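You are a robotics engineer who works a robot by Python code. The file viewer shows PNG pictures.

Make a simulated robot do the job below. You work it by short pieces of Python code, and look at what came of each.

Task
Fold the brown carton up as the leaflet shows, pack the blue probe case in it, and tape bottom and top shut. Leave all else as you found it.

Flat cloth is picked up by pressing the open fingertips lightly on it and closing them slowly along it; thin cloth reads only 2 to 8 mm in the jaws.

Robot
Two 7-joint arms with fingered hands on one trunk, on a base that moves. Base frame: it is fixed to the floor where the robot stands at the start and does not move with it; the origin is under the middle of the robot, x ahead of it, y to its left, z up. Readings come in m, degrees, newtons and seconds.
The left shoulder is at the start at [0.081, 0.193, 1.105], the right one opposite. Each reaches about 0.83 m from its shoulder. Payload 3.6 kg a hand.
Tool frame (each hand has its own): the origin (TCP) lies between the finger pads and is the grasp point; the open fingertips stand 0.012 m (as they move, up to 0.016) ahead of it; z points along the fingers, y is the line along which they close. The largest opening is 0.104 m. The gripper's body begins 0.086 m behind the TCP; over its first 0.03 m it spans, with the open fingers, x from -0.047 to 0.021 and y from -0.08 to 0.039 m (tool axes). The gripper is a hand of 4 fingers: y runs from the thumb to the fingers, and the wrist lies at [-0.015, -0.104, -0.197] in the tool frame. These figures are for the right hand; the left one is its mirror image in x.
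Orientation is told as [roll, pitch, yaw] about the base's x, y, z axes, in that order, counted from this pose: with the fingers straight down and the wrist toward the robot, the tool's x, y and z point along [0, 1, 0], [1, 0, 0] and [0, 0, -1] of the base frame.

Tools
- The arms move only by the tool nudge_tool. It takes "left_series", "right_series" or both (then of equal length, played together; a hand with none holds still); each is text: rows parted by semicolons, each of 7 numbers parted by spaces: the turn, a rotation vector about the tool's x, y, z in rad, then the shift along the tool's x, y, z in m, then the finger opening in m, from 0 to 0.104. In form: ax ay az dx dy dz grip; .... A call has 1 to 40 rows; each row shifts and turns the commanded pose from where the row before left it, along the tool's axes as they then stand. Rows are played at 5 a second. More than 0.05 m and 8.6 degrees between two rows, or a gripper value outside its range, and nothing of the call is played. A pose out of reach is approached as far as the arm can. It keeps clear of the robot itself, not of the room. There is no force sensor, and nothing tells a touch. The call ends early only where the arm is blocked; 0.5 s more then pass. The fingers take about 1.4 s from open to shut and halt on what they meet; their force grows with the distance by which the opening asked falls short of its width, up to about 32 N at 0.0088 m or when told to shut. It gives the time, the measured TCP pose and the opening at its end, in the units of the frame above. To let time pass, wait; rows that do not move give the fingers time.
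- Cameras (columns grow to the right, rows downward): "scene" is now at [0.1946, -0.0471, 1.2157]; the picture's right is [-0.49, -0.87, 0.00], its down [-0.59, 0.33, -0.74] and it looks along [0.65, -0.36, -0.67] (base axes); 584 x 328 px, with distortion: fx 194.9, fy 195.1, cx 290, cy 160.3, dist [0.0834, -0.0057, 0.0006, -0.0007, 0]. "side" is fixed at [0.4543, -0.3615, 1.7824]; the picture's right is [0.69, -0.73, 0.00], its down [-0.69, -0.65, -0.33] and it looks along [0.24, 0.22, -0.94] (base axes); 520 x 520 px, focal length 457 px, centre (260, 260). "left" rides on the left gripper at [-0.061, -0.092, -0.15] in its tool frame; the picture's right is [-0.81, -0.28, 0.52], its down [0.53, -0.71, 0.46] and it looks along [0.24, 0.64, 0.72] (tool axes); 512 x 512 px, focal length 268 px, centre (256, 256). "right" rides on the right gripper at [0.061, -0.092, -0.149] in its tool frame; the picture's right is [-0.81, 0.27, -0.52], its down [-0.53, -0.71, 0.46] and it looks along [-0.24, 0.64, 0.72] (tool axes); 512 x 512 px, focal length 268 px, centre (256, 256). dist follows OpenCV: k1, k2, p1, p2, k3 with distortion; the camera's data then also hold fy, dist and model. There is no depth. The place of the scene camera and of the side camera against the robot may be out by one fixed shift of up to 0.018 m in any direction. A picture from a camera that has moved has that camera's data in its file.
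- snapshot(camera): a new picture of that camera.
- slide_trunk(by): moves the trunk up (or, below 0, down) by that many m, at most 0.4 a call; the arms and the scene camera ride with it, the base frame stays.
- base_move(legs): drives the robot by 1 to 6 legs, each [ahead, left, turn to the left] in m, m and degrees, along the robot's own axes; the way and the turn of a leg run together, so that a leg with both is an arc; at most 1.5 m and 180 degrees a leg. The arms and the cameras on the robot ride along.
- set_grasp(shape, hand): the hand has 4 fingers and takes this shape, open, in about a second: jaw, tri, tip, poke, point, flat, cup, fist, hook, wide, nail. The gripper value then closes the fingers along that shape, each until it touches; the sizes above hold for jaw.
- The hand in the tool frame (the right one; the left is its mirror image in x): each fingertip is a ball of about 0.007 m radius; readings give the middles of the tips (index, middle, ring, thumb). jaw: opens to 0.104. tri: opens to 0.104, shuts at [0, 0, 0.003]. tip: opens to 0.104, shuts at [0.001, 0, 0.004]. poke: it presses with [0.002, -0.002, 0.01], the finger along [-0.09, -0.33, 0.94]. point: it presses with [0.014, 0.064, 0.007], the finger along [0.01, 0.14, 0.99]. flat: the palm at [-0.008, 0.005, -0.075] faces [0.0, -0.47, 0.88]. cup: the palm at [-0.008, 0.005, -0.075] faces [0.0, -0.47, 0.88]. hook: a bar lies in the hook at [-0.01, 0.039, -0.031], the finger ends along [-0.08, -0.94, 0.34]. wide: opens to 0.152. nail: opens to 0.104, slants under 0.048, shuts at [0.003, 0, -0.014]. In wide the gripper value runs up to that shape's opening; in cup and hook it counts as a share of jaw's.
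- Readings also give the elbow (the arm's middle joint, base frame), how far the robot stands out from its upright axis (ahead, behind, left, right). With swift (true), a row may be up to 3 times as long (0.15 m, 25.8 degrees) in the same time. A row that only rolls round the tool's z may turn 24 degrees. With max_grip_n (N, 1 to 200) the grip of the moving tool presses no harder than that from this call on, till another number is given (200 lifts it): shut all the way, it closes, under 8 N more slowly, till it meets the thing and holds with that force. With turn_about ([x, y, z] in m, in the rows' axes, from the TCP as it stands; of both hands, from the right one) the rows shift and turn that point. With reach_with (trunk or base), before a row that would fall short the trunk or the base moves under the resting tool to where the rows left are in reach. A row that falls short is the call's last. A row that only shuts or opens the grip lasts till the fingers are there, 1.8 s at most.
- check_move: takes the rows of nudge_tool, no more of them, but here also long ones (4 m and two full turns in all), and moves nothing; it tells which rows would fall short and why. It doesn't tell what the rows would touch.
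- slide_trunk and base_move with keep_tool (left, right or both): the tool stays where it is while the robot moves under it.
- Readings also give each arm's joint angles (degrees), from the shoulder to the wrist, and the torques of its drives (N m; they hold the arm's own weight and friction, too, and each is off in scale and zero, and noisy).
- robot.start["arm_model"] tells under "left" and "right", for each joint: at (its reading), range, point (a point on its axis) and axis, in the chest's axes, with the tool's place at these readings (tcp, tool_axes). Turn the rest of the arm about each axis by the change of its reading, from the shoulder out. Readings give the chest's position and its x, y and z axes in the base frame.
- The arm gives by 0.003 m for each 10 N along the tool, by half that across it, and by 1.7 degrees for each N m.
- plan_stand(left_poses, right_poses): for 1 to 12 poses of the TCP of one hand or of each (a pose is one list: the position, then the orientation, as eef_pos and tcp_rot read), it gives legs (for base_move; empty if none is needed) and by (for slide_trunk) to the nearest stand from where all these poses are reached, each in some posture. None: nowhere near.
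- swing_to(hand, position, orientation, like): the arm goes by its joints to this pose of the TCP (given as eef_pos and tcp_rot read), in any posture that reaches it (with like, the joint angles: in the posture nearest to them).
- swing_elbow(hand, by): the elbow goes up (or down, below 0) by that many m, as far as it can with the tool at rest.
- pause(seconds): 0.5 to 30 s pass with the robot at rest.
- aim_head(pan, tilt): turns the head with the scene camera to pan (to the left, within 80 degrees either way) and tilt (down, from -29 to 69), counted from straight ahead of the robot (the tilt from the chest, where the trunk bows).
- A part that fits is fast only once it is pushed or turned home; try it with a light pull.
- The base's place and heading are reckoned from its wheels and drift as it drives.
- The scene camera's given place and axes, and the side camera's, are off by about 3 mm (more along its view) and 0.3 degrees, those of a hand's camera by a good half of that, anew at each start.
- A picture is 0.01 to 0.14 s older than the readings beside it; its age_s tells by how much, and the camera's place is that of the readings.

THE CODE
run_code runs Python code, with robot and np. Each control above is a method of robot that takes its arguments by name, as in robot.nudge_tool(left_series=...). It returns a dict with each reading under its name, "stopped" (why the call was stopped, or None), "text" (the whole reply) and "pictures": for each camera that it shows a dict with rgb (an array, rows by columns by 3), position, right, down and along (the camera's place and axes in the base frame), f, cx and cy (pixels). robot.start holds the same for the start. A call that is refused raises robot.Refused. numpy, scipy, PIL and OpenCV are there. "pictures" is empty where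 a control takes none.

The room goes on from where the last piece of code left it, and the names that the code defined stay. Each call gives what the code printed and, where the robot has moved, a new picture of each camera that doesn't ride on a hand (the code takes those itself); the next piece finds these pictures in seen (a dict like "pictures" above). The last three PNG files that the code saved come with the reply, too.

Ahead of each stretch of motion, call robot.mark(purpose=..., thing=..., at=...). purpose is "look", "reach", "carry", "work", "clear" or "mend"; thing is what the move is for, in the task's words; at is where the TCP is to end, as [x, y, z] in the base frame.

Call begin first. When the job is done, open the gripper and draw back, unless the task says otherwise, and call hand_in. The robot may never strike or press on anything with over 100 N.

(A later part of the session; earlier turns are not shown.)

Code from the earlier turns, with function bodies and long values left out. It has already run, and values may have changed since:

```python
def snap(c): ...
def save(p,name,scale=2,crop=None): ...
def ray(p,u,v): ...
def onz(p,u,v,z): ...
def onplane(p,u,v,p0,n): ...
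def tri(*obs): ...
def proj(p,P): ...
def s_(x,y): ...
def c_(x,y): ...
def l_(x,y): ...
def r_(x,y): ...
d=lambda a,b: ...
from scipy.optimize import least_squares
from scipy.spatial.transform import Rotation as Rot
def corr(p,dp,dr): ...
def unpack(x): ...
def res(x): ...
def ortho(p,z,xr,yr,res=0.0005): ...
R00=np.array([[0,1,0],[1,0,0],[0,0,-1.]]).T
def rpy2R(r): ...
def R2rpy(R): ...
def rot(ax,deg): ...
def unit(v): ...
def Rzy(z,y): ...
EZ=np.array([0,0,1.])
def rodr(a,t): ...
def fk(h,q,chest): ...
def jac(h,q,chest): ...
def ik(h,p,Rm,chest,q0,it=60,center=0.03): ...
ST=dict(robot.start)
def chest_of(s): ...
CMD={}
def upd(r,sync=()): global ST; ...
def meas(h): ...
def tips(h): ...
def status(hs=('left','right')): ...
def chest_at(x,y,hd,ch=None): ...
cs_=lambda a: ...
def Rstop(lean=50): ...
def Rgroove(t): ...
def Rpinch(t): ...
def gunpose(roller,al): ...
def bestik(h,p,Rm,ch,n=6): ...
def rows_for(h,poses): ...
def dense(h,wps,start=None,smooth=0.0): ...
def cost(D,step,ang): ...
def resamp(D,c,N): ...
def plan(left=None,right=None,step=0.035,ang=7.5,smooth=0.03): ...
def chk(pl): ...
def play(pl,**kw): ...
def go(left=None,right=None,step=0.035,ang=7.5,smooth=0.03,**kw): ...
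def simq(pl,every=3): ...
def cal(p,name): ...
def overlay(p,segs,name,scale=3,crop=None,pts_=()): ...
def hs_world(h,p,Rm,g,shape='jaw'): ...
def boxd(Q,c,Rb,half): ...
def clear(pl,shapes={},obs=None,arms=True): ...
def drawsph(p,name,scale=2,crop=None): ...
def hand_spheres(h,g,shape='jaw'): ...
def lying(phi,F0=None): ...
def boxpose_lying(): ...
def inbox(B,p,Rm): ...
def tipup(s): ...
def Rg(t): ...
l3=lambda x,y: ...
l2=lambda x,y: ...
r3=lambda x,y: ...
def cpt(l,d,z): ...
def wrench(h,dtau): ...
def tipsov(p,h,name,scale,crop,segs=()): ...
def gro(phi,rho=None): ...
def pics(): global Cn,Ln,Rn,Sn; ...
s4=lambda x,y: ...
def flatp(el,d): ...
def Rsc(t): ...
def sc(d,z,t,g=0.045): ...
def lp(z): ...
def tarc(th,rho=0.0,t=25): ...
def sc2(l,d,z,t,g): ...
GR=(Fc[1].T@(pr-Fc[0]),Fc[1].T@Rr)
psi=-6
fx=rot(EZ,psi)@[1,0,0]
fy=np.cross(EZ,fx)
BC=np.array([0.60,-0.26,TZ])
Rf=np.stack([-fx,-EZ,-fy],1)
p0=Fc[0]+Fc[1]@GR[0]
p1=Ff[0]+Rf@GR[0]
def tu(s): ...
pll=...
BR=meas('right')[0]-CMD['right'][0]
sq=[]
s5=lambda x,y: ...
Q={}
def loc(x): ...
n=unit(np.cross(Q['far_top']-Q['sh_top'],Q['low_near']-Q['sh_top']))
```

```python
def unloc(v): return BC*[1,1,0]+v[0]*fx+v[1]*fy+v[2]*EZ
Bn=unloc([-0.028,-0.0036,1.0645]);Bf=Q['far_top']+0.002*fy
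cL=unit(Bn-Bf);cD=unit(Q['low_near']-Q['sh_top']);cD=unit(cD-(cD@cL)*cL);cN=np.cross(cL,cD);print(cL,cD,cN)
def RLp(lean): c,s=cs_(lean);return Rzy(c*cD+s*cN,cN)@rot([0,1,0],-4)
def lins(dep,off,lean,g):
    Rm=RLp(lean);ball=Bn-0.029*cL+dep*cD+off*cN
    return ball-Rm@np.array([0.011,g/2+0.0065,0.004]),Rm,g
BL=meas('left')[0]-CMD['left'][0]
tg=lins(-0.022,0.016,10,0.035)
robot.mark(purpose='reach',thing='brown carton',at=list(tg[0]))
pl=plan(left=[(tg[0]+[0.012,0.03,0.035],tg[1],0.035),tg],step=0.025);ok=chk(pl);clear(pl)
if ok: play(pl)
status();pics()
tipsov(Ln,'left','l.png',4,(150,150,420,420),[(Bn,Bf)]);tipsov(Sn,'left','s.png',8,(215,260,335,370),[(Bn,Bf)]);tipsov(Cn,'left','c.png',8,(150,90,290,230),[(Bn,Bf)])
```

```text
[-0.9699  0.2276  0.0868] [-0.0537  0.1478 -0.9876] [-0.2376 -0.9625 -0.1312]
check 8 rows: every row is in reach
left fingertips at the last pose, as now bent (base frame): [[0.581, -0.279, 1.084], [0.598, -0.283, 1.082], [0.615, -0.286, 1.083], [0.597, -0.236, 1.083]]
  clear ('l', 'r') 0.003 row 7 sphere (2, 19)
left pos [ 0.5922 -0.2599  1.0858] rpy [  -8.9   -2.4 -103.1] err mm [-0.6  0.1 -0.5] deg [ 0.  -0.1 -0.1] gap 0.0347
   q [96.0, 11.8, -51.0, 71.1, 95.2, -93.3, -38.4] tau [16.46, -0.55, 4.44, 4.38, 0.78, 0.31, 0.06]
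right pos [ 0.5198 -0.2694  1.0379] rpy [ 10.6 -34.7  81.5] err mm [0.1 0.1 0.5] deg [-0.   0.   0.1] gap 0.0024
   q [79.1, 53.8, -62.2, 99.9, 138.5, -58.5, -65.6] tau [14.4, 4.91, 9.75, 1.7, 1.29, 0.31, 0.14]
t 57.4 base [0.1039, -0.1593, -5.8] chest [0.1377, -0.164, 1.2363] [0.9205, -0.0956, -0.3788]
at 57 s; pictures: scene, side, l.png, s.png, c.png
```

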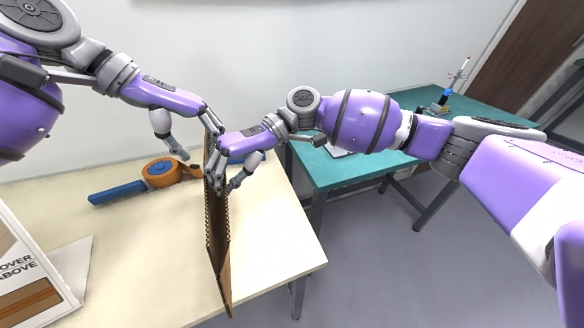

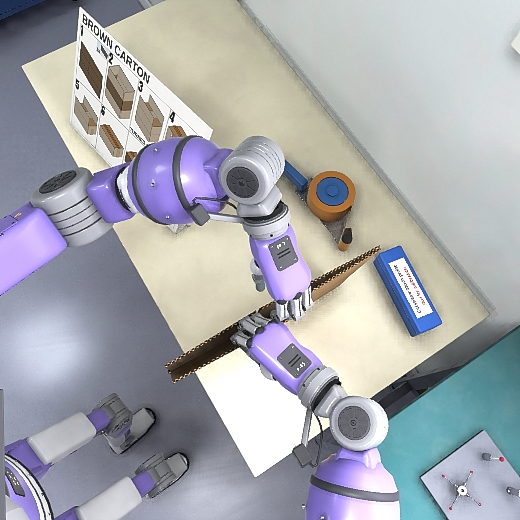

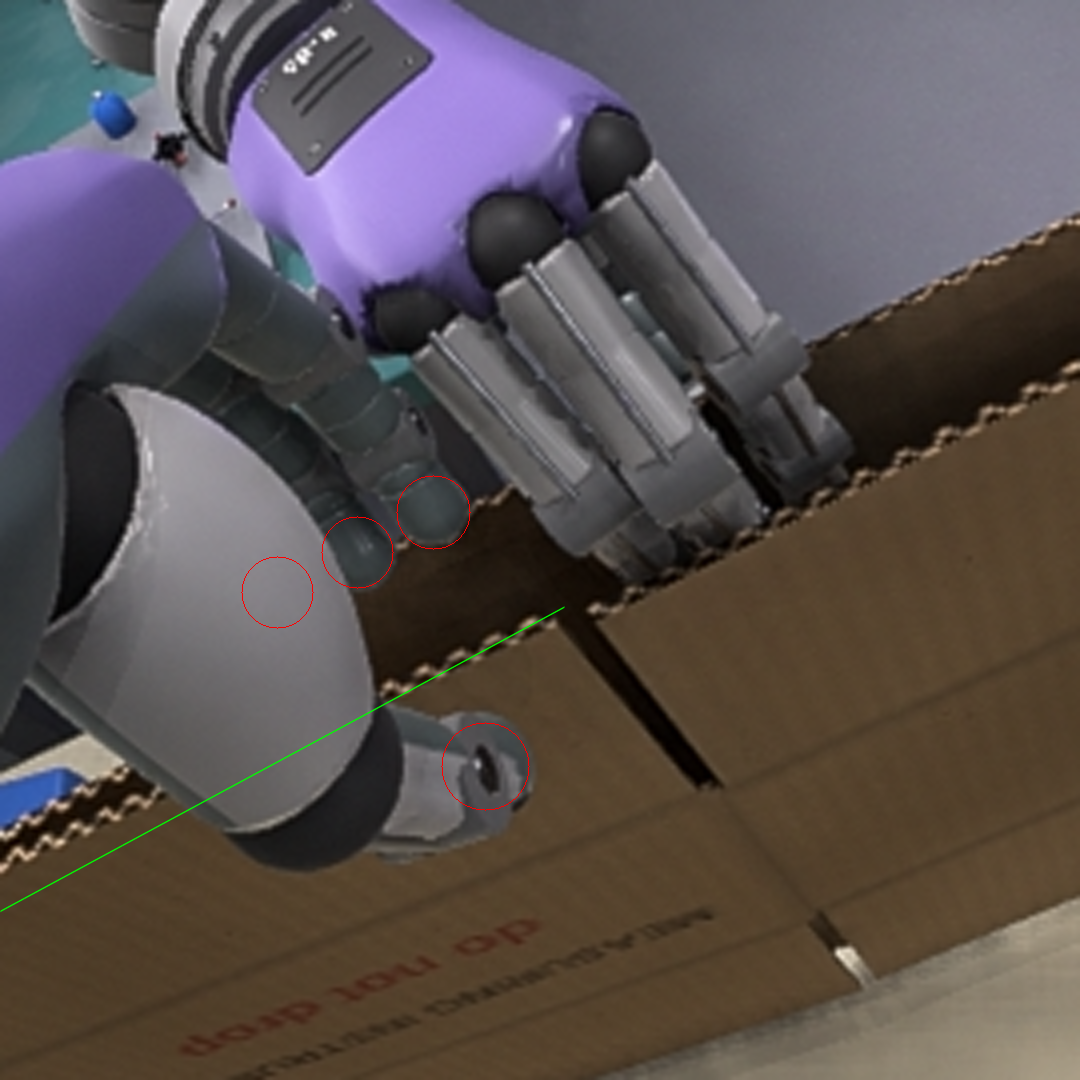

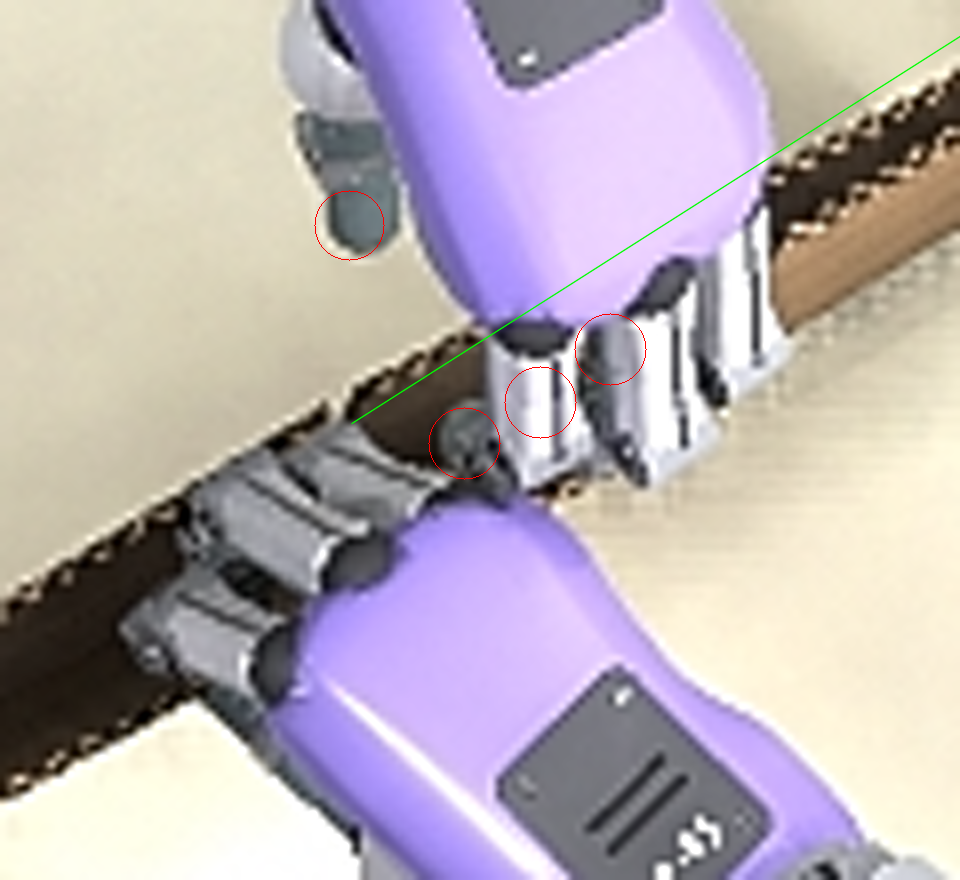

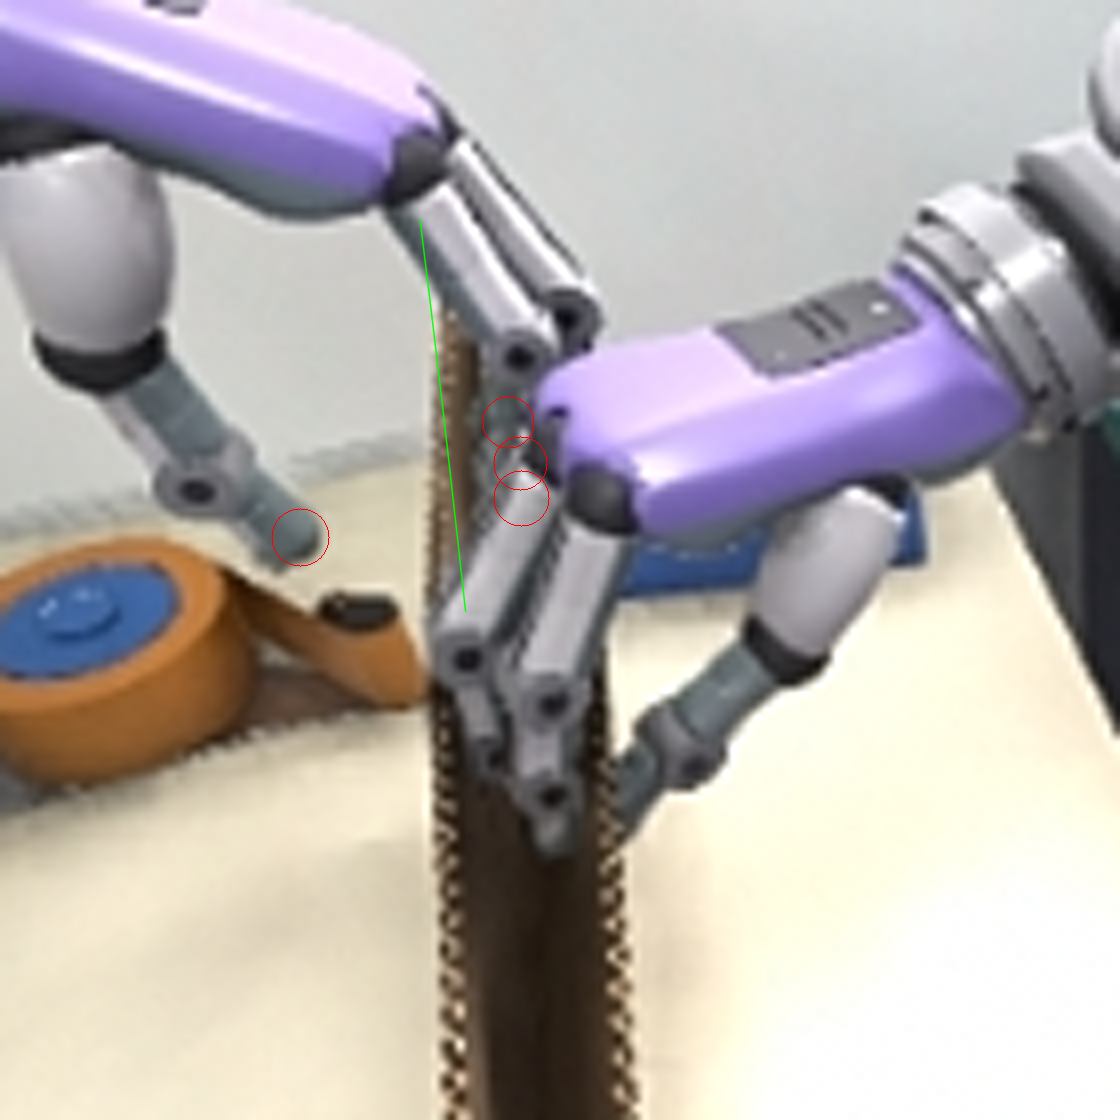

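```python
x,e=tri((Ln,150+556/4,150+622/4),(Sn,215+345/8,260+402/8));print(loc(x),e);Bn=x
save(Ln,'l.png',2);save(Sn,'s.png',8,(290,225,400,315));save(Rn,'r.png',2)
print(ST['right_fingertips'])
```

```text
[-0.026  -0.0001  1.0671] [0.0005431203058513132, 0.0005431203058516651]
[[0.0061, 0.0085, 0.0037], [-0.0119, 0.0061, 0.0023], [-0.0276, 0.0037, -0.0011], [0.0014, -0.0044, 0.0015]]
at 57 s; pictures: l.png, s.png, r.png
```

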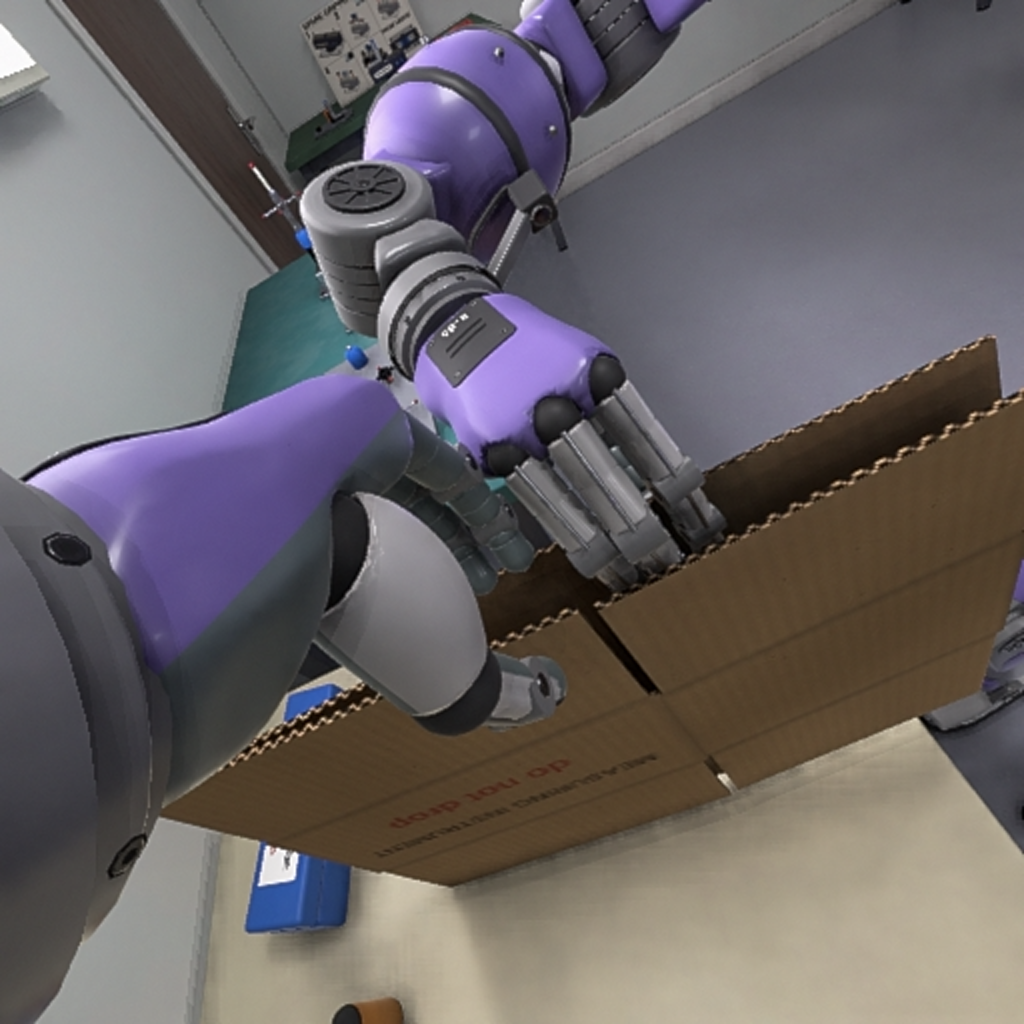

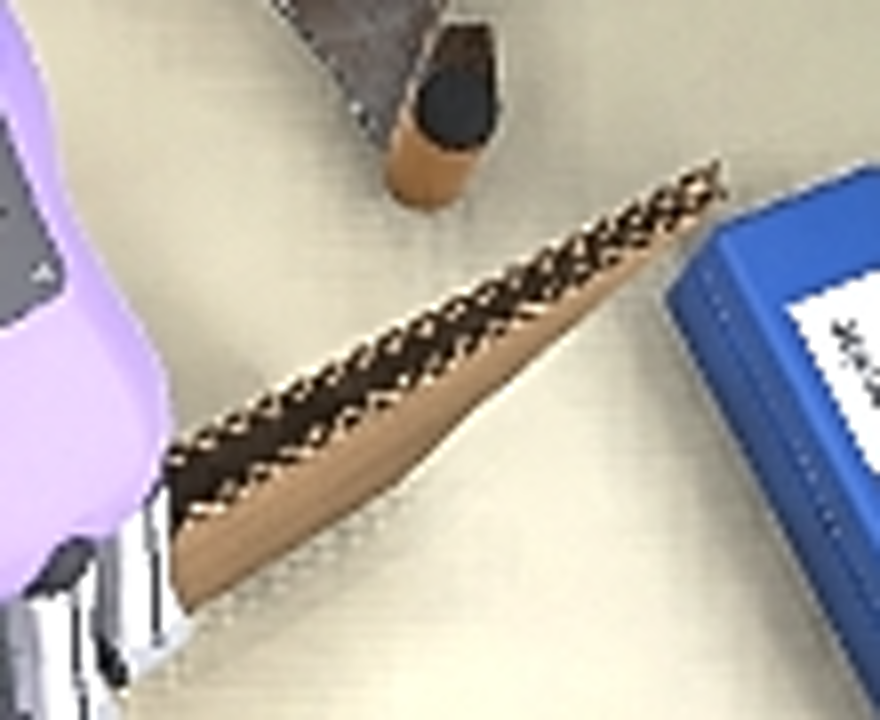

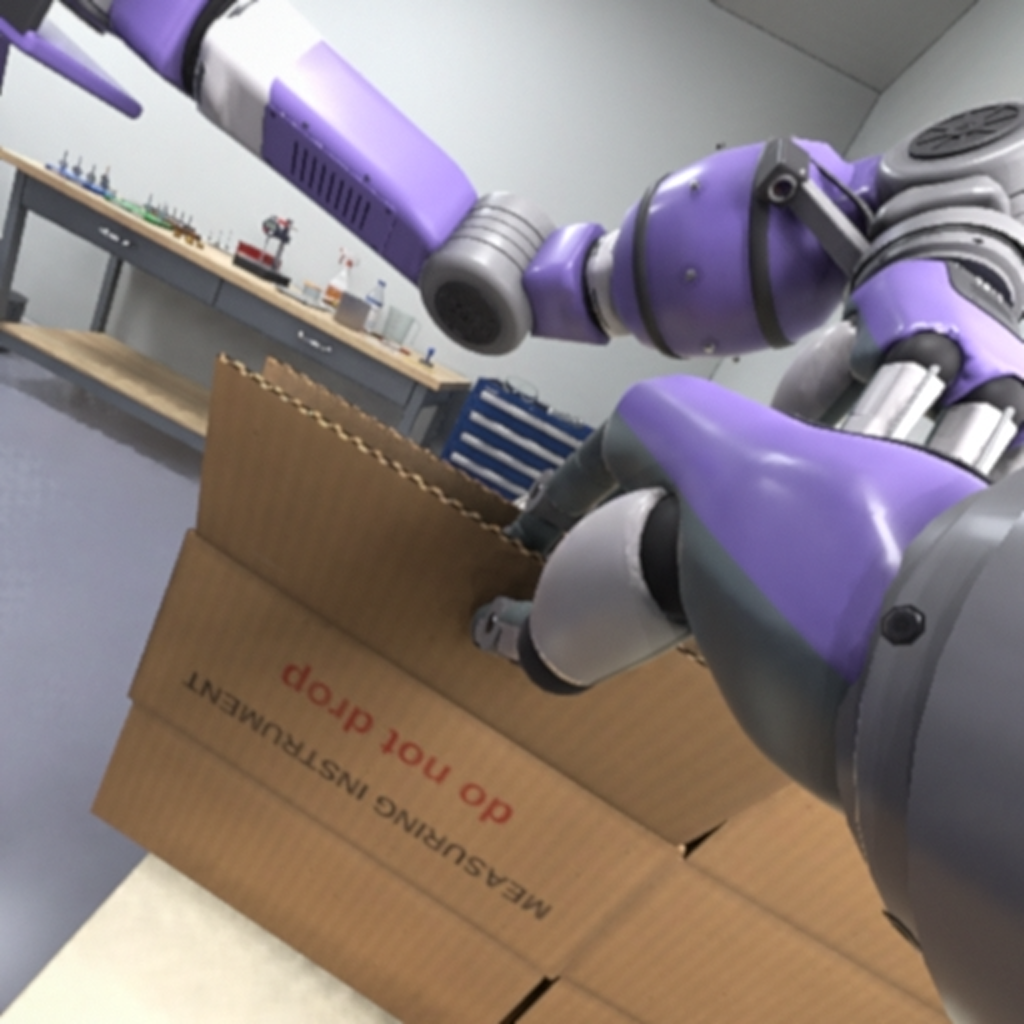

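```python
x,e=tri((Ln,160/2,818/2),(Sn,290+718/8,225+168/8));print(loc(x),e);Bf=x
lf=onz(Ln,452/2,886/2,0.777);print(loc(lf))
cL=unit(Bn-Bf);cD=unit(lf-Bf);cD=unit(cD-(cD@cL)*cL);cN=np.cross(cL,cD);print(cL,cD,cN)
def lins(dep,off,lean,g):
    Rm=RLp(lean);ball=Bn-0.032*cL+dep*cD+off*cN
    return ball-Rm@np.array([0.011,g/2+0.0065,0.004]),Rm,g
print('now',[(round((t-Bn)@-cL,4),round((t-Bn)@cD,4),round((t-Bn)@cN,4)) for t in tips('left')])
seq=[lins(-0.014,0.015,12,0.035),lins(-0.003,0.014,12,0.035),lins(0.008,0.0135,12,0.035),lins(0.018,0.013,12,0.032),lins(0.026,0.012,12,0.024),lins(0.029,0.011,12,0.015),lins(0.03,0.010,12,0.007)]
seq.append((seq[-1][0],seq[-1][1],0.0))
robot.mark(purpose='reach',thing='brown carton',at=list(seq[-1][0]))
pl={'left':seq};ok=chk(pl);clear(pl)
if ok: play(pl,max_grip_n=28)
status();print(ST['left_fingertips']);pics();save(Ln,'l.png',2);save(Rn,'r.png',2);save(Sn,'s.png',4,(150,180,400,460))
```

```text
[ 0.2121 -0.0483  1.0285] [0.0027517570553335564, 0.0027517570553334436]
[ 0.1884 -0.021   0.777 ]
[-0.9421  0.2963  0.1571] [-0.1233  0.1297 -0.9839] [-0.3119 -0.9463 -0.0856]
now [(np.float64(0.0108), np.float64(-0.0203), np.float64(0.02)), (np.float64(0.028), np.float64(-0.0208), np.float64(0.0198)), (np.float64(0.0447), np.float64(-0.0243), np.float64(0.0174)), (np.float64(0.0135), np.float64(-0.0145), np.float64(-0.0288))]
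check 8 rows: every row is in reach
left fingertips at the last pose, as now bent (base frame): [[0.577, -0.28, 1.038], [0.593, -0.285, 1.034], [0.61, -0.29, 1.034], [0.597, -0.234, 1.031]]
  clear ('l', 'r') 0.010 row 1 sphere (2, 14)
left pos [ 0.5905 -0.2587  1.0366] rpy [ -13.2   -7.  -106.3] err mm [-0.6  0.7 -0.3] deg [-0.   0.1  0. ] gap 0.0
   q [90.6, 10.4, -50.2, 64.3, 97.3, -93.6, -47.7] tau [18.12, -0.74, 4.15, 3.81, 0.89, 0.27, 0.09]
right pos [ 0.52   -0.2697  1.0382] rpy [ 10.6 -34.7  81.6] err mm [ 0.3 -0.2  0.8] deg [-0.   0.   0.2] gap 0.0024
   q [79.1, 53.8, -62.2, 99.8, 138.5, -58.6, -65.6] tau [13.85, 4.7, 9.39, 1.81, 1.3, 0.26, 0.12]
t 60.1 base [0.1039, -0.1593, -5.8] chest [0.1377, -0.1641, 1.2363] [0.9205, -0.0956, -0.3789]
[[-0.0062, 0.005, 0.0035], [0.0111, 0.0035, 0.0036], [0.0283, 0.0042, 0.0004], [-0.0003, -0.0071, 0.0022]]
at 60 s; pictures: scene, side, l.png, r.png, s.png
```

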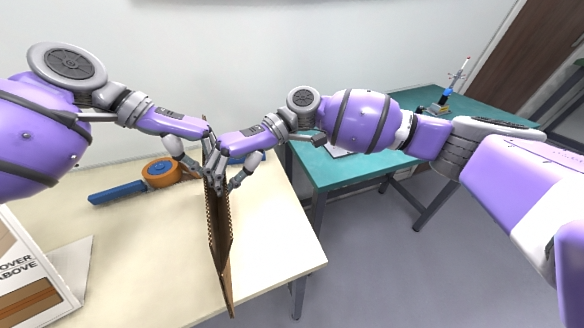

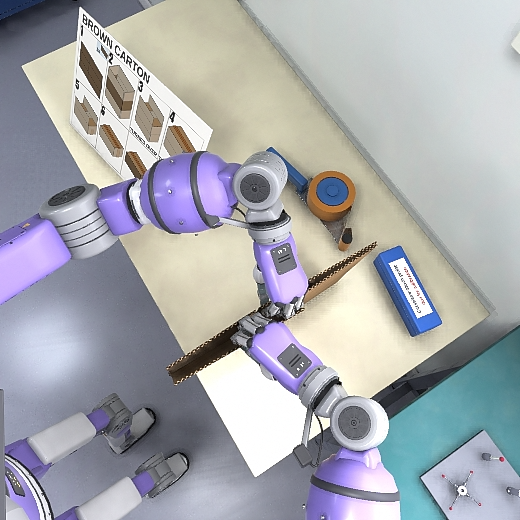

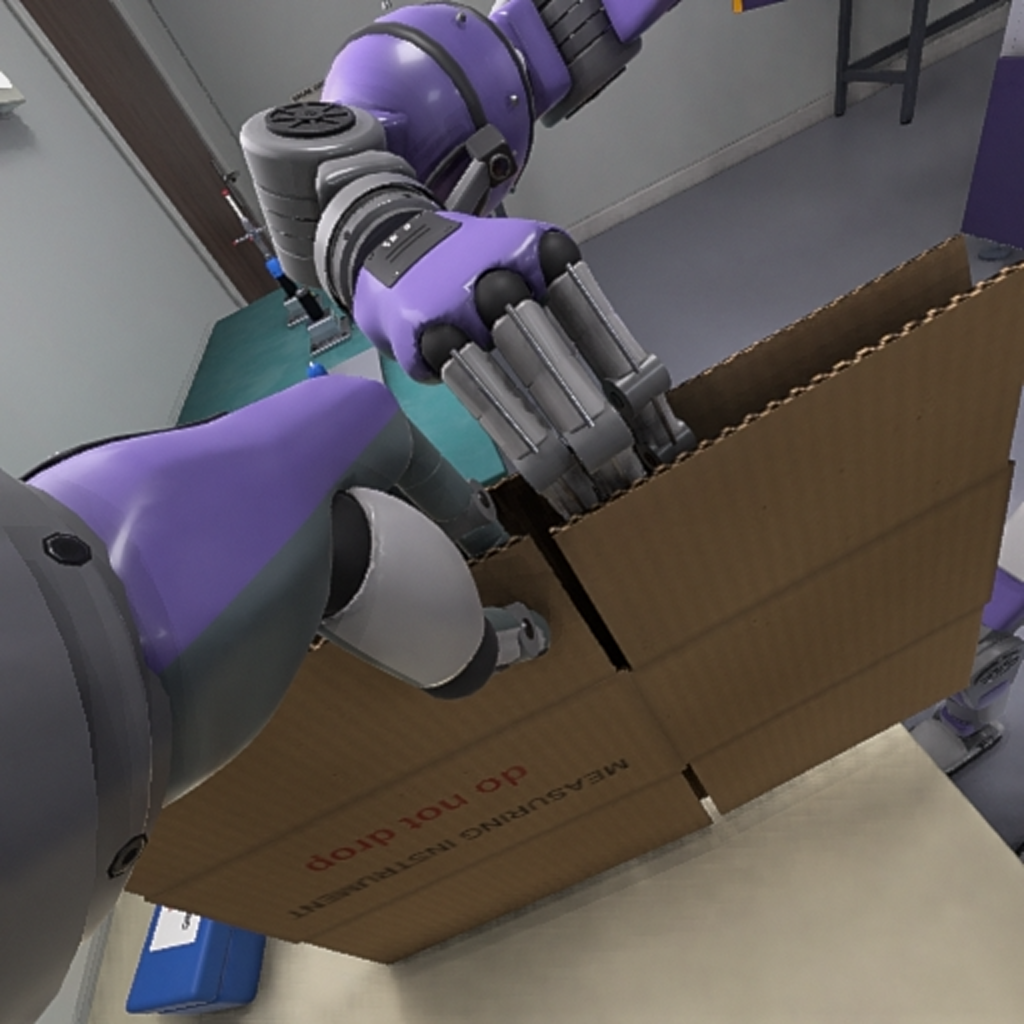

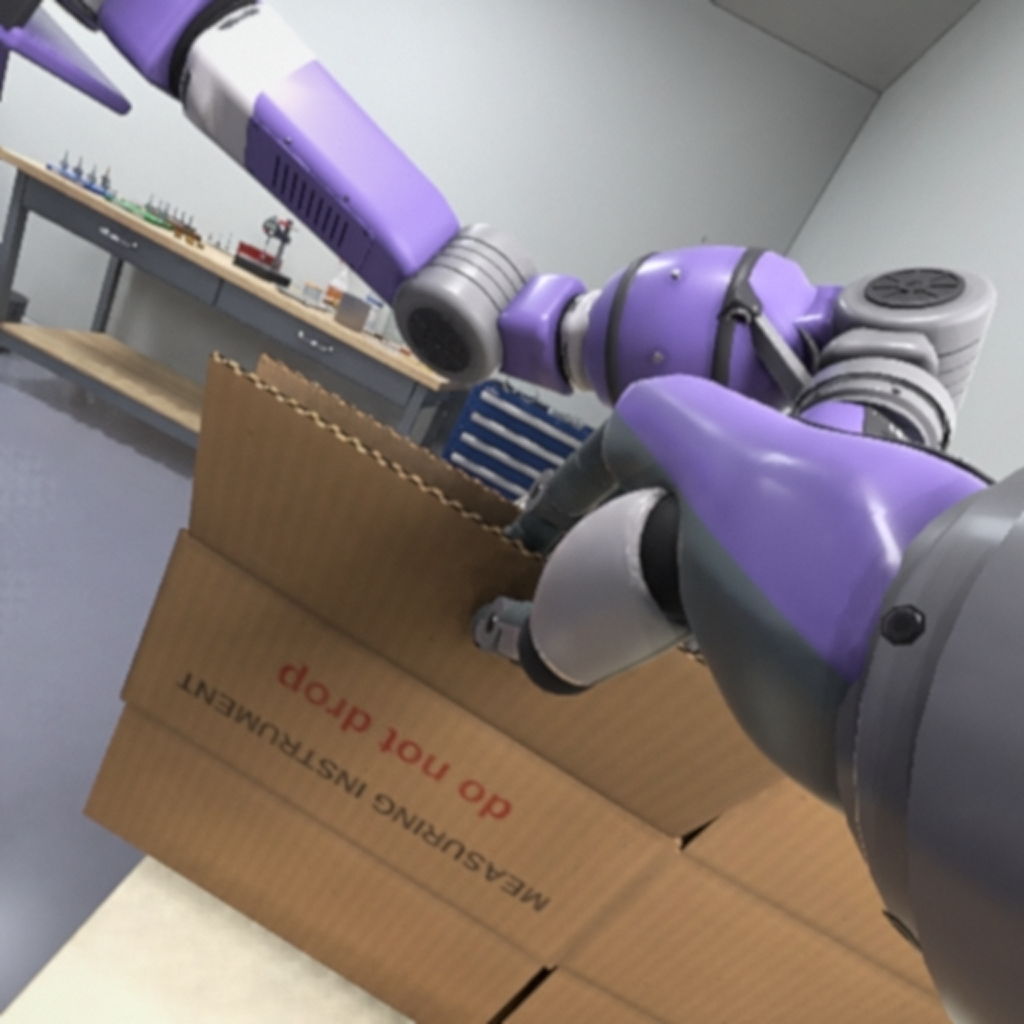

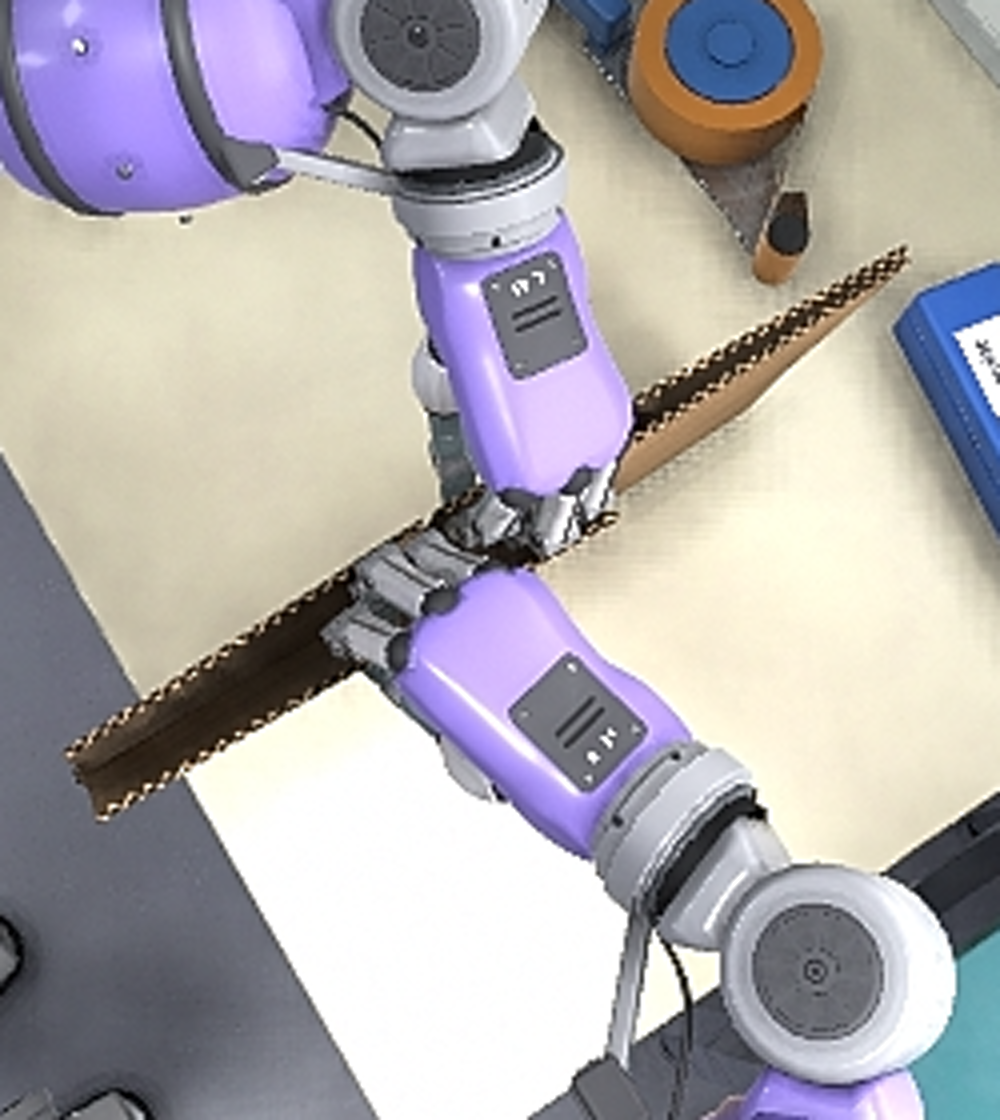

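```python
Bf,e=tri((Ln,127/2,889/2),s5(903,250));print(loc(Bf),e)
sh,e=tri((Rn,262/2,354/2),s5(70,755));print(loc(sh),e)
lf=onz(Ln,388/2,963/2,0.777);print(loc(lf))
nn=unit(np.cross(sh-Bf,lf-Bf));Bn=onplane(Ln,533/2,535/2,Bf,nn);print(loc(Bn))
cL=unit(Bn+0.003*fy-Bf);cD=unit(lf-Bf);cD=unit(cD-(cD@cL)*cL);cN=np.cross(cL,cD);print(cL,cD,cN)
Rc_=np.stack([cL,cD,cN],1);Oc=Bf+0.205*cL
G={h:(Rc_.T@(meas(h)[0]-Oc),Rc_.T@meas(h)[1]) for h in CMD};print(G['left'][0],G['right'][0])
BI={h:meas(h)[0]-CMD[h][0] for h in CMD}
Ot=BC+EZ*(0.268+0.008);rvc=Rot.from_matrix(Rf@Rc_.T).as_rotvec()
def openp(s,phi,ex=0.0,dz=0.0):
    Rm=Rot.from_rotvec(rvc*s).as_matrix()@Rc_;O=Oc+s*(Ot-Oc)+dz*EZ+0.012*np.sin(np.pi*s)*EZ
    c,sn=cs_(phi);c0,s0=cs_(2.5);rel=np.array([0.17*(c0-c),0,-0.17*(sn-s0)-ex])
    return {h:(O+Rm@(G[h][0]+sg*rel/2)-BI[h],Rm@G[h][1],0.0) for h,sg in(('left',1),('right',-1))}
def mk(lst): return {h:[x[h] for x in lst] for h in lst[0]}
lst=[openp(s,p,e) for s,p,e in[(0.15,3,0.001),(0.35,5,0.003),(0.55,8,0.005),(0.75,12,0.007),(0.9,17,0.008),(1,22,0.008),(1,28,0.008),(1,34,0.008),(1,40,0.008),(1,46,0.008)]]
robot.mark(purpose='work',thing='brown carton',at=list(lst[-1]['right'][0]))
chk(mk(lst+[openp(1,p,0.008) for p in range(55,125,10)]));pl=mk(lst);clear(pl);play(pl)
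status();pics();save(Ln,'l.png',2);save(Rn,'r.png',2);save(Sn,'s.png',4,(150,180,400,460))
```

```text
[ 0.2308 -0.0381  0.9625] [0.014462071797793671, 0.01446207179779394]
[-0.1919  0.0194  1.0744] [0.0033201497998581143, 0.0033201497998580866]
[ 0.1894 -0.0127  0.777 ]
[-0.0271 -0.0057  1.058 ]
[-0.9117  0.2239  0.3445] [-0.3084  0.1813 -0.9338] [-0.2715 -0.9576 -0.0962]
[ 0.049   0.0148 -0.0039] [0.1114 0.033  0.0256]
check 17 rows: every row is in reach
left fingertips at the last pose, as now bent (base frame): [[0.434, -0.164, 1.037], [0.449, -0.167, 1.04], [0.467, -0.169, 1.045], [0.441, -0.153, 1.037]]
right fingertips at the last pose, as now bent (base frame): [[0.591, -0.354, 1.02], [0.609, -0.355, 1.024], [0.624, -0.357, 1.028], [0.598, -0.366, 1.018]]
  clear ('l', 'r') 0.015 row 0 sphere (3, 14)
left pos [ 0.5307 -0.187   1.0405] rpy [   7.1  -11.6 -101. ] err mm [-2.3  0.9  0. ] deg [ 0.1  0.4 -0.2] gap 0.0
   q [73.6, 36.4, -42.7, 112.8, 90.3, -75.8, -36.0] tau [13.07, 2.44, 4.82, 3.16, 0.11, 0.13, -0.05]
right pos [ 0.5047 -0.3367  1.0214] rpy [-10.3 -25.  100.8] err mm [-0.9  0.7  0.2] deg [-0.   0.5 -0.2] gap 0.0017
   q [77.2, 61.6, -57.8, 102.6, 132.9, -67.2, -83.0] tau [13.34, 7.92, 9.07, 0.46, 0.23, -0.08, -0.09]
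t 62.6 base [0.1038, -0.1593, -5.8] chest [0.1376, -0.164, 1.2361] [0.9204, -0.0956, -0.3792]
at 63 s; pictures: scene, side, l.png, r.png, s.png
```

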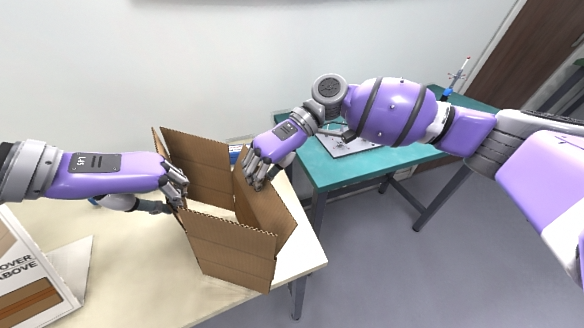

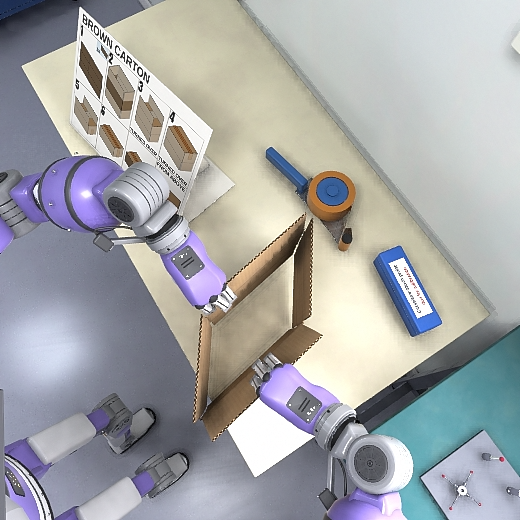

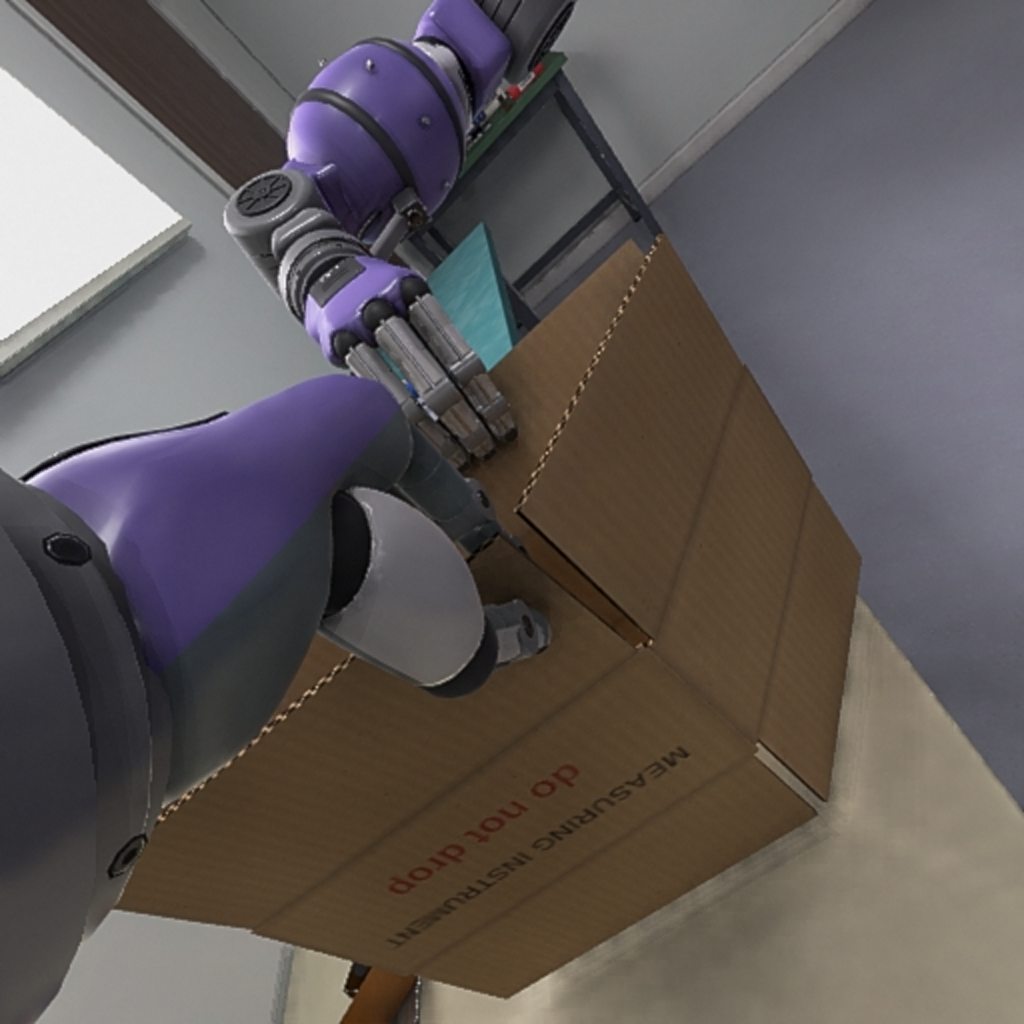

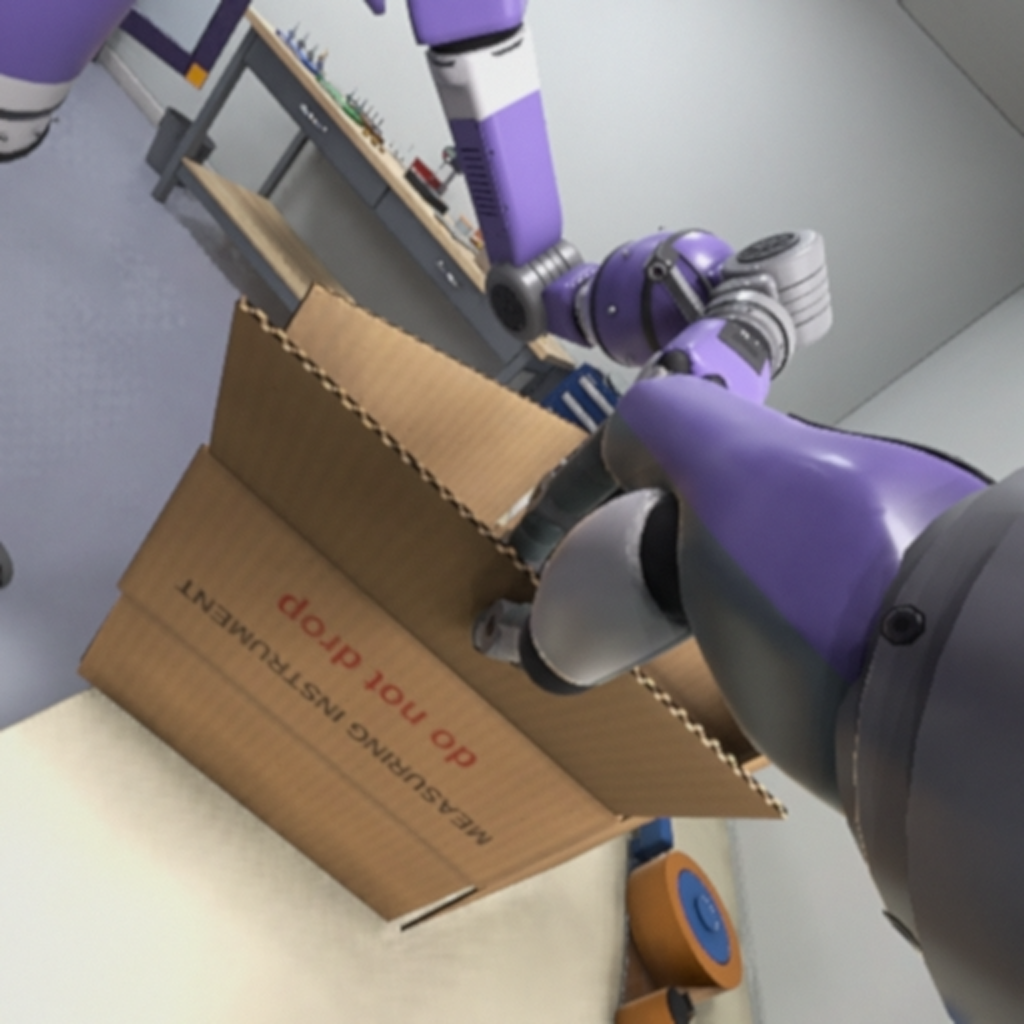

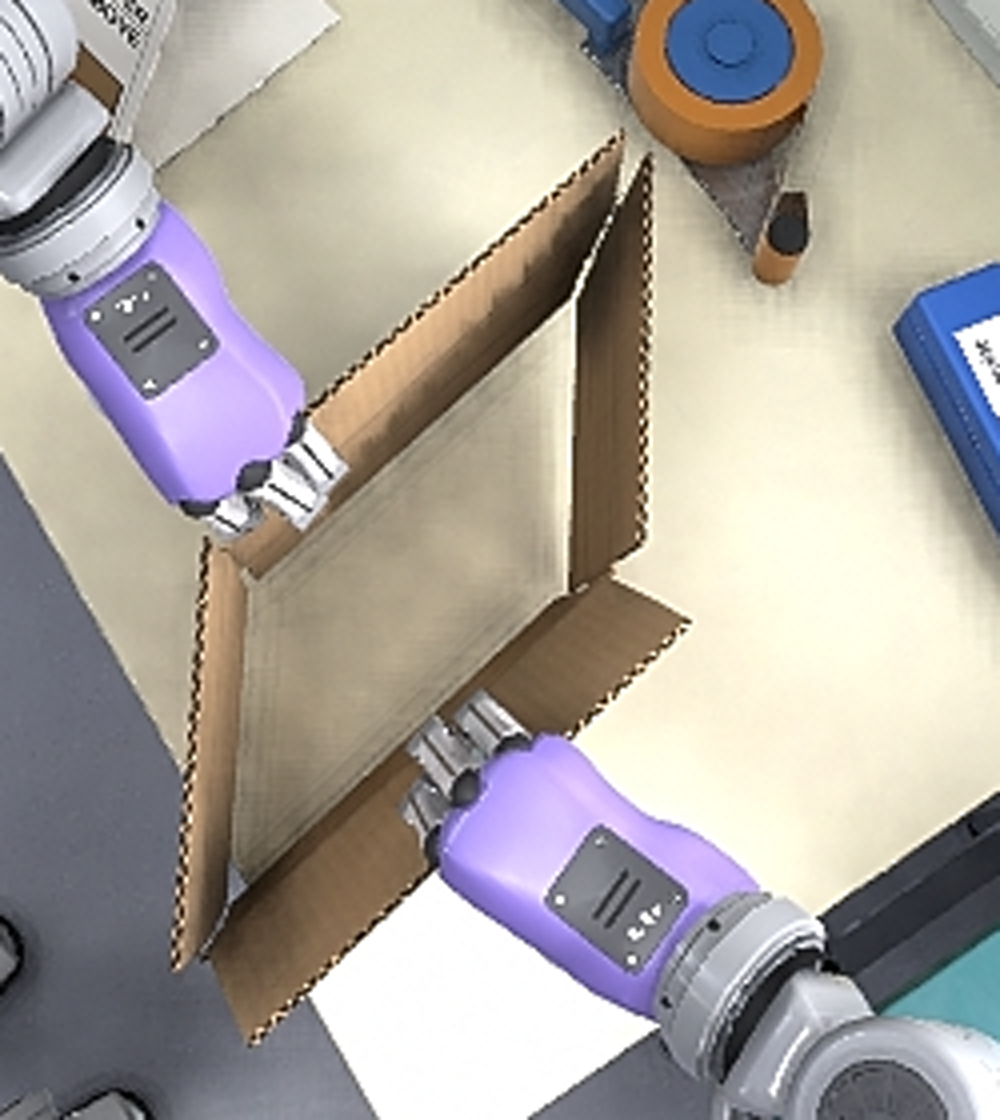

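```python
DIM=dict(L=0.239,W=0.169,hl=0.052,hs=0.049,f=0.083,t=0.004,ins=0.003)
WN=['R','F','L','N']
def cpts(st,D=None):
    D=D or DIM;c,s=cs_(st['phi']);NL=np.array([D['W']*c,D['W']*s,0]);FRc=np.array([D['L'],0,0])
    C=np.array([np.zeros(3),FRc,FRc+NL,NL])-(FRc+NL)/2;out={}
    for i,w in enumerate(WN):
        a,b=C[i],C[(i+1)%4];d=unit(b-a);n=np.array([d[1],-d[0],0]);h=D['hl'] if w in'RL' else D['hs']
        for u,un in((1,'u'),(-1,'d')):
            cb,sb=cs_(st['b'].get(w+un,0))
            for e,p in((0,a+D['ins']*d),(1,b-D['ins']*d)):
                hp=p+n*D['t']/2+EZ*u*h
                out[f'{w}{un}h{e}']=hp;out[f'{w}{un}{e}']=hp+(D['f']+D['hl']-h if False else D['f'])*(cb*u*EZ+sb*n)
    return {k:st['R']@v+st['p'] for k,v in out.items()}
def csegs(st):
    q=cpts(st);S=[]
    for w in WN:
        for u in'ud':S+=[(q[f'{w}{u}h0'],q[f'{w}{u}h1']),(q[f'{w}{u}0'],q[f'{w}{u}1']),(q[f'{w}{u}h0'],q[f'{w}{u}0']),(q[f'{w}{u}h1'],q[f'{w}{u}1'])]
        S+=[(q[f'{w}uh0'],q[f'{w}dh0']),(q[f'{w}uh1'],q[f'{w}dh1'])]
    return S
def cfit(st0,obs,fixed=(),dims=False,ontable=None,prior=20):
    bk=[w+u for w in WN for u in'ud'];dk=['L','W','hl','hs','f']
    def mkst(x):
        st=dict(p=st0['p']+x[:3],R=Rot.from_rotvec(x[3:6]).as_matrix()@st0['R'],phi=st0['phi']+x[6],b={k:st0['b'].get(k,0)+x[7+i] for i,k in enumerate(bk)})
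        D=dict(DIM)
        if dims:
            for i,k in enumerate(dk):D[k]+=x[15+i]
        return st,D
    def rs(x):
        st,D=mkst(x);q=cpts(st,D);r=[(proj(c,q[k])[0]-[u,v])*((q[k]-c['position'])@c['along']/c['f'])/np.hypot(0.0015,0.5*((q[k]-c['position'])@c['along']/c['f'])) for c,k,u,v in obs]
        r.append(x[7:15]/np.array([0.3 if k in fixed else prior for k in bk]));r.append(x[15:]/0.003);r.append([x[6]/(0.3 if 'phi' in fixed else 50)])
        if ontable is not None: r.append([(st['p'][2]-ontable)/0.002,x[3]/0.005,x[4]/0.005])
        return np.concatenate(r)
    so=least_squares(rs,np.zeros(20),loss='soft_l1',x_scale=[0.01]*3+[0.05]*3+[3]*9+[0.003]*5);st,D=mkst(so.x);q=cpts(st,D)
    er=[(k,round(float(np.linalg.norm(proj(c,q[k])[0]-[u,v])),1)) for c,k,u,v in obs]
    print('p',st['p'],'loc',loc(st['p']),'rpy',np.round(Rot.from_matrix(st['R']).as_euler('xyz',degrees=True),1),'phi %.1f'%st['phi'],{k:round(float(v),1) for k,v in st['b'].items()})
    print('res px',[e for e in er if e[1]>1.5], 'rms',np.sqrt(np.mean([e[1]**2 for e in er])).round(2),'lowest',min(v[2] for v in q.values()).round(4))
    if dims:print(D)
    return st
def OB(c,sc_,off,d): return [(c,k,off[0]+v[0]/sc_,off[1]+v[1]/sc_) for k,v in d.items()]
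obs=OB(Sn,4,(150,180),dict(Lu0=(623,131),Fu1=(650,155),Fu0=(642,545),Ru1=(689,622),Ru0=(252,1043),Nu1=(177,970),Nu0=(207,540)))
obs+=OB(Ln,2,(0,0),dict(Nu0=(519,510),Nu1=(660,237),Ru0=(630,240),Nuh1=(744,367),Ndh1=(811,470),Nd1=(862,557),Nd0=(829,800),Ld1=(817,813),Ld0=(507,996),Luh1=(638,646),Ldh1=(754,748)))
obs+=OB(Rn,2,(0,0),dict(Ru0=(240,299),Ru1=(785,817),Ruh0=(210,448),Rdh0=(122,589),Rd0=(80,664),Rd1=(389,920),Ruh1=(619,818),Nu1=(314,284)))
CS=cfit(dict(p=BC+[0,0,0.14],R=rot(EZ,psi),phi=45,b={}),obs,dims=True)
```

```text
p [ 0.5712 -0.2464  0.9296] loc [-0.0301  0.0105  0.9296] rpy [ 6.5 -2.  -4. ] phi 44.5 {'Ru': 22.3, 'Rd': -3.3, 'Fu': 0.7, 'Fd': 0.0, 'Lu': 6.3, 'Ld': -1.1, 'Nu': 0.1, 'Nd': 1.2}
res px [('Ru0', 2.2), ('Nu1', 2.5), ('Nu0', 2.5), ('Ndh1', 3.6), ('Ld1', 1.8), ('Luh1', 2.1), ('Ldh1', 2.3), ('Ru0', 2.0), ('Ru1', 3.5)] rms 1.66 lowest 0.7839
{'L': np.float64(0.23962590587688984), 'W': np.float64(0.16891304763433937), 'hl': np.float64(0.05073813385392516), 'hs': np.float64(0.046674459862065906), 'f': np.float64(0.08360756868205312), 't': 0.004, 'ins': 0.003}
at 63 s; pictures: none, as the robot has not moved
```

```python
DIM.update(L=0.240,W=0.169,hl=0.051,hs=0.047,f=0.0835)
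def walloff(phi): c,s=cs_(phi);return np.array([DIM['W']*c,DIM['W']*s,0])/2
def grasps(st):
    G={}
    for h,sg in(('left',1),('right',-1)):
        p,Rm=meas(h);G[h]=(st['R'].T@(p-st['p'])-sg*walloff(st['phi']),st['R'].T@Rm,p-CMD[h][0])
    return G
def holdp(G,p,Rm,phi,g=0.0,ex=0):
    return {h:(p+Rm@(G[h][0]+sg*(walloff(phi)+[0,ex/2,0]))-G[h][2],Rm@G[h][1],g) for h,sg in(('left',1),('right',-1))}
G=grasps(CS);print(G['left'][0],G['right'][0])
Rb=rot(EZ,psi);pb=BC+EZ*(0.1345+0.007)
def blend(st,p,Rm,s): return st['p']+s*(p-st['p']),Rot.from_rotvec(s*Rot.from_matrix(Rm@st['R'].T).as_rotvec()).as_matrix()@st['R']
lst=[holdp(G,*blend(CS,pb,Rb,min(1,(i+1)/6)),phi) for i,phi in enumerate([50,57,64,71,78,85,92,99,106,112,117,120])]
robot.mark(purpose='work',thing='brown carton',at=list(lst[-1]['right'][0]))
pl=mk(lst);ok=chk(pl);clear(pl)
if ok:play(pl)
status();pics()
CS=dict(CS,p=pb,R=Rb,phi=120)
overlay(Sn,csegs(CS),'s.png',4,(150,180,400,460));overlay(Ln,csegs(CS),'l.png',2);overlay(Rn,csegs(CS),'r.png',2)
```

```text
[-0.1009  0.0096  0.1053] [ 0.0034 -0.0243  0.1039]
check 12 rows: every row is in reach
left fingertips at the last pose, as now bent (base frame): [[0.462, -0.167, 1.023], [0.481, -0.17, 1.025], [0.494, -0.171, 1.03], [0.469, -0.156, 1.022]]
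right fingertips at the last pose, as now bent (base frame): [[0.63, -0.354, 1.023], [0.646, -0.354, 1.024], [0.662, -0.357, 1.029], [0.637, -0.366, 1.02]]
left pos [ 0.4705 -0.163   1.0241] rpy [   6.1  -18.2 -103. ] err mm [ 2.   0.6 -1.7] deg [-0.  -0.2 -0.1] gap 0.0
   q [60.6, 45.6, -36.5, 125.0, 96.0, -69.2, -39.4] tau [10.72, 3.21, 4.19, 4.68, 1.05, -0.01, 0.2]
right pos [ 0.6354 -0.3627  1.0245] rpy [ -6.1 -19.7  97.1] err mm [-0.7 -0.2  0.4] deg [0.4 0.5 0. ] gap 0.0017
   q [93.3, 39.8, -62.9, 62.9, 126.0, -83.8, -85.6] tau [19.61, 5.55, 8.55, 0.79, 0.1, 0.82, -0.05]
t 65.5 base [0.1039, -0.1593, -5.8] chest [0.1375, -0.1657, 1.2354] [0.9195, -0.0955, -0.3813]
at 65 s; pictures: scene, side, s.png, l.png, r.png
```

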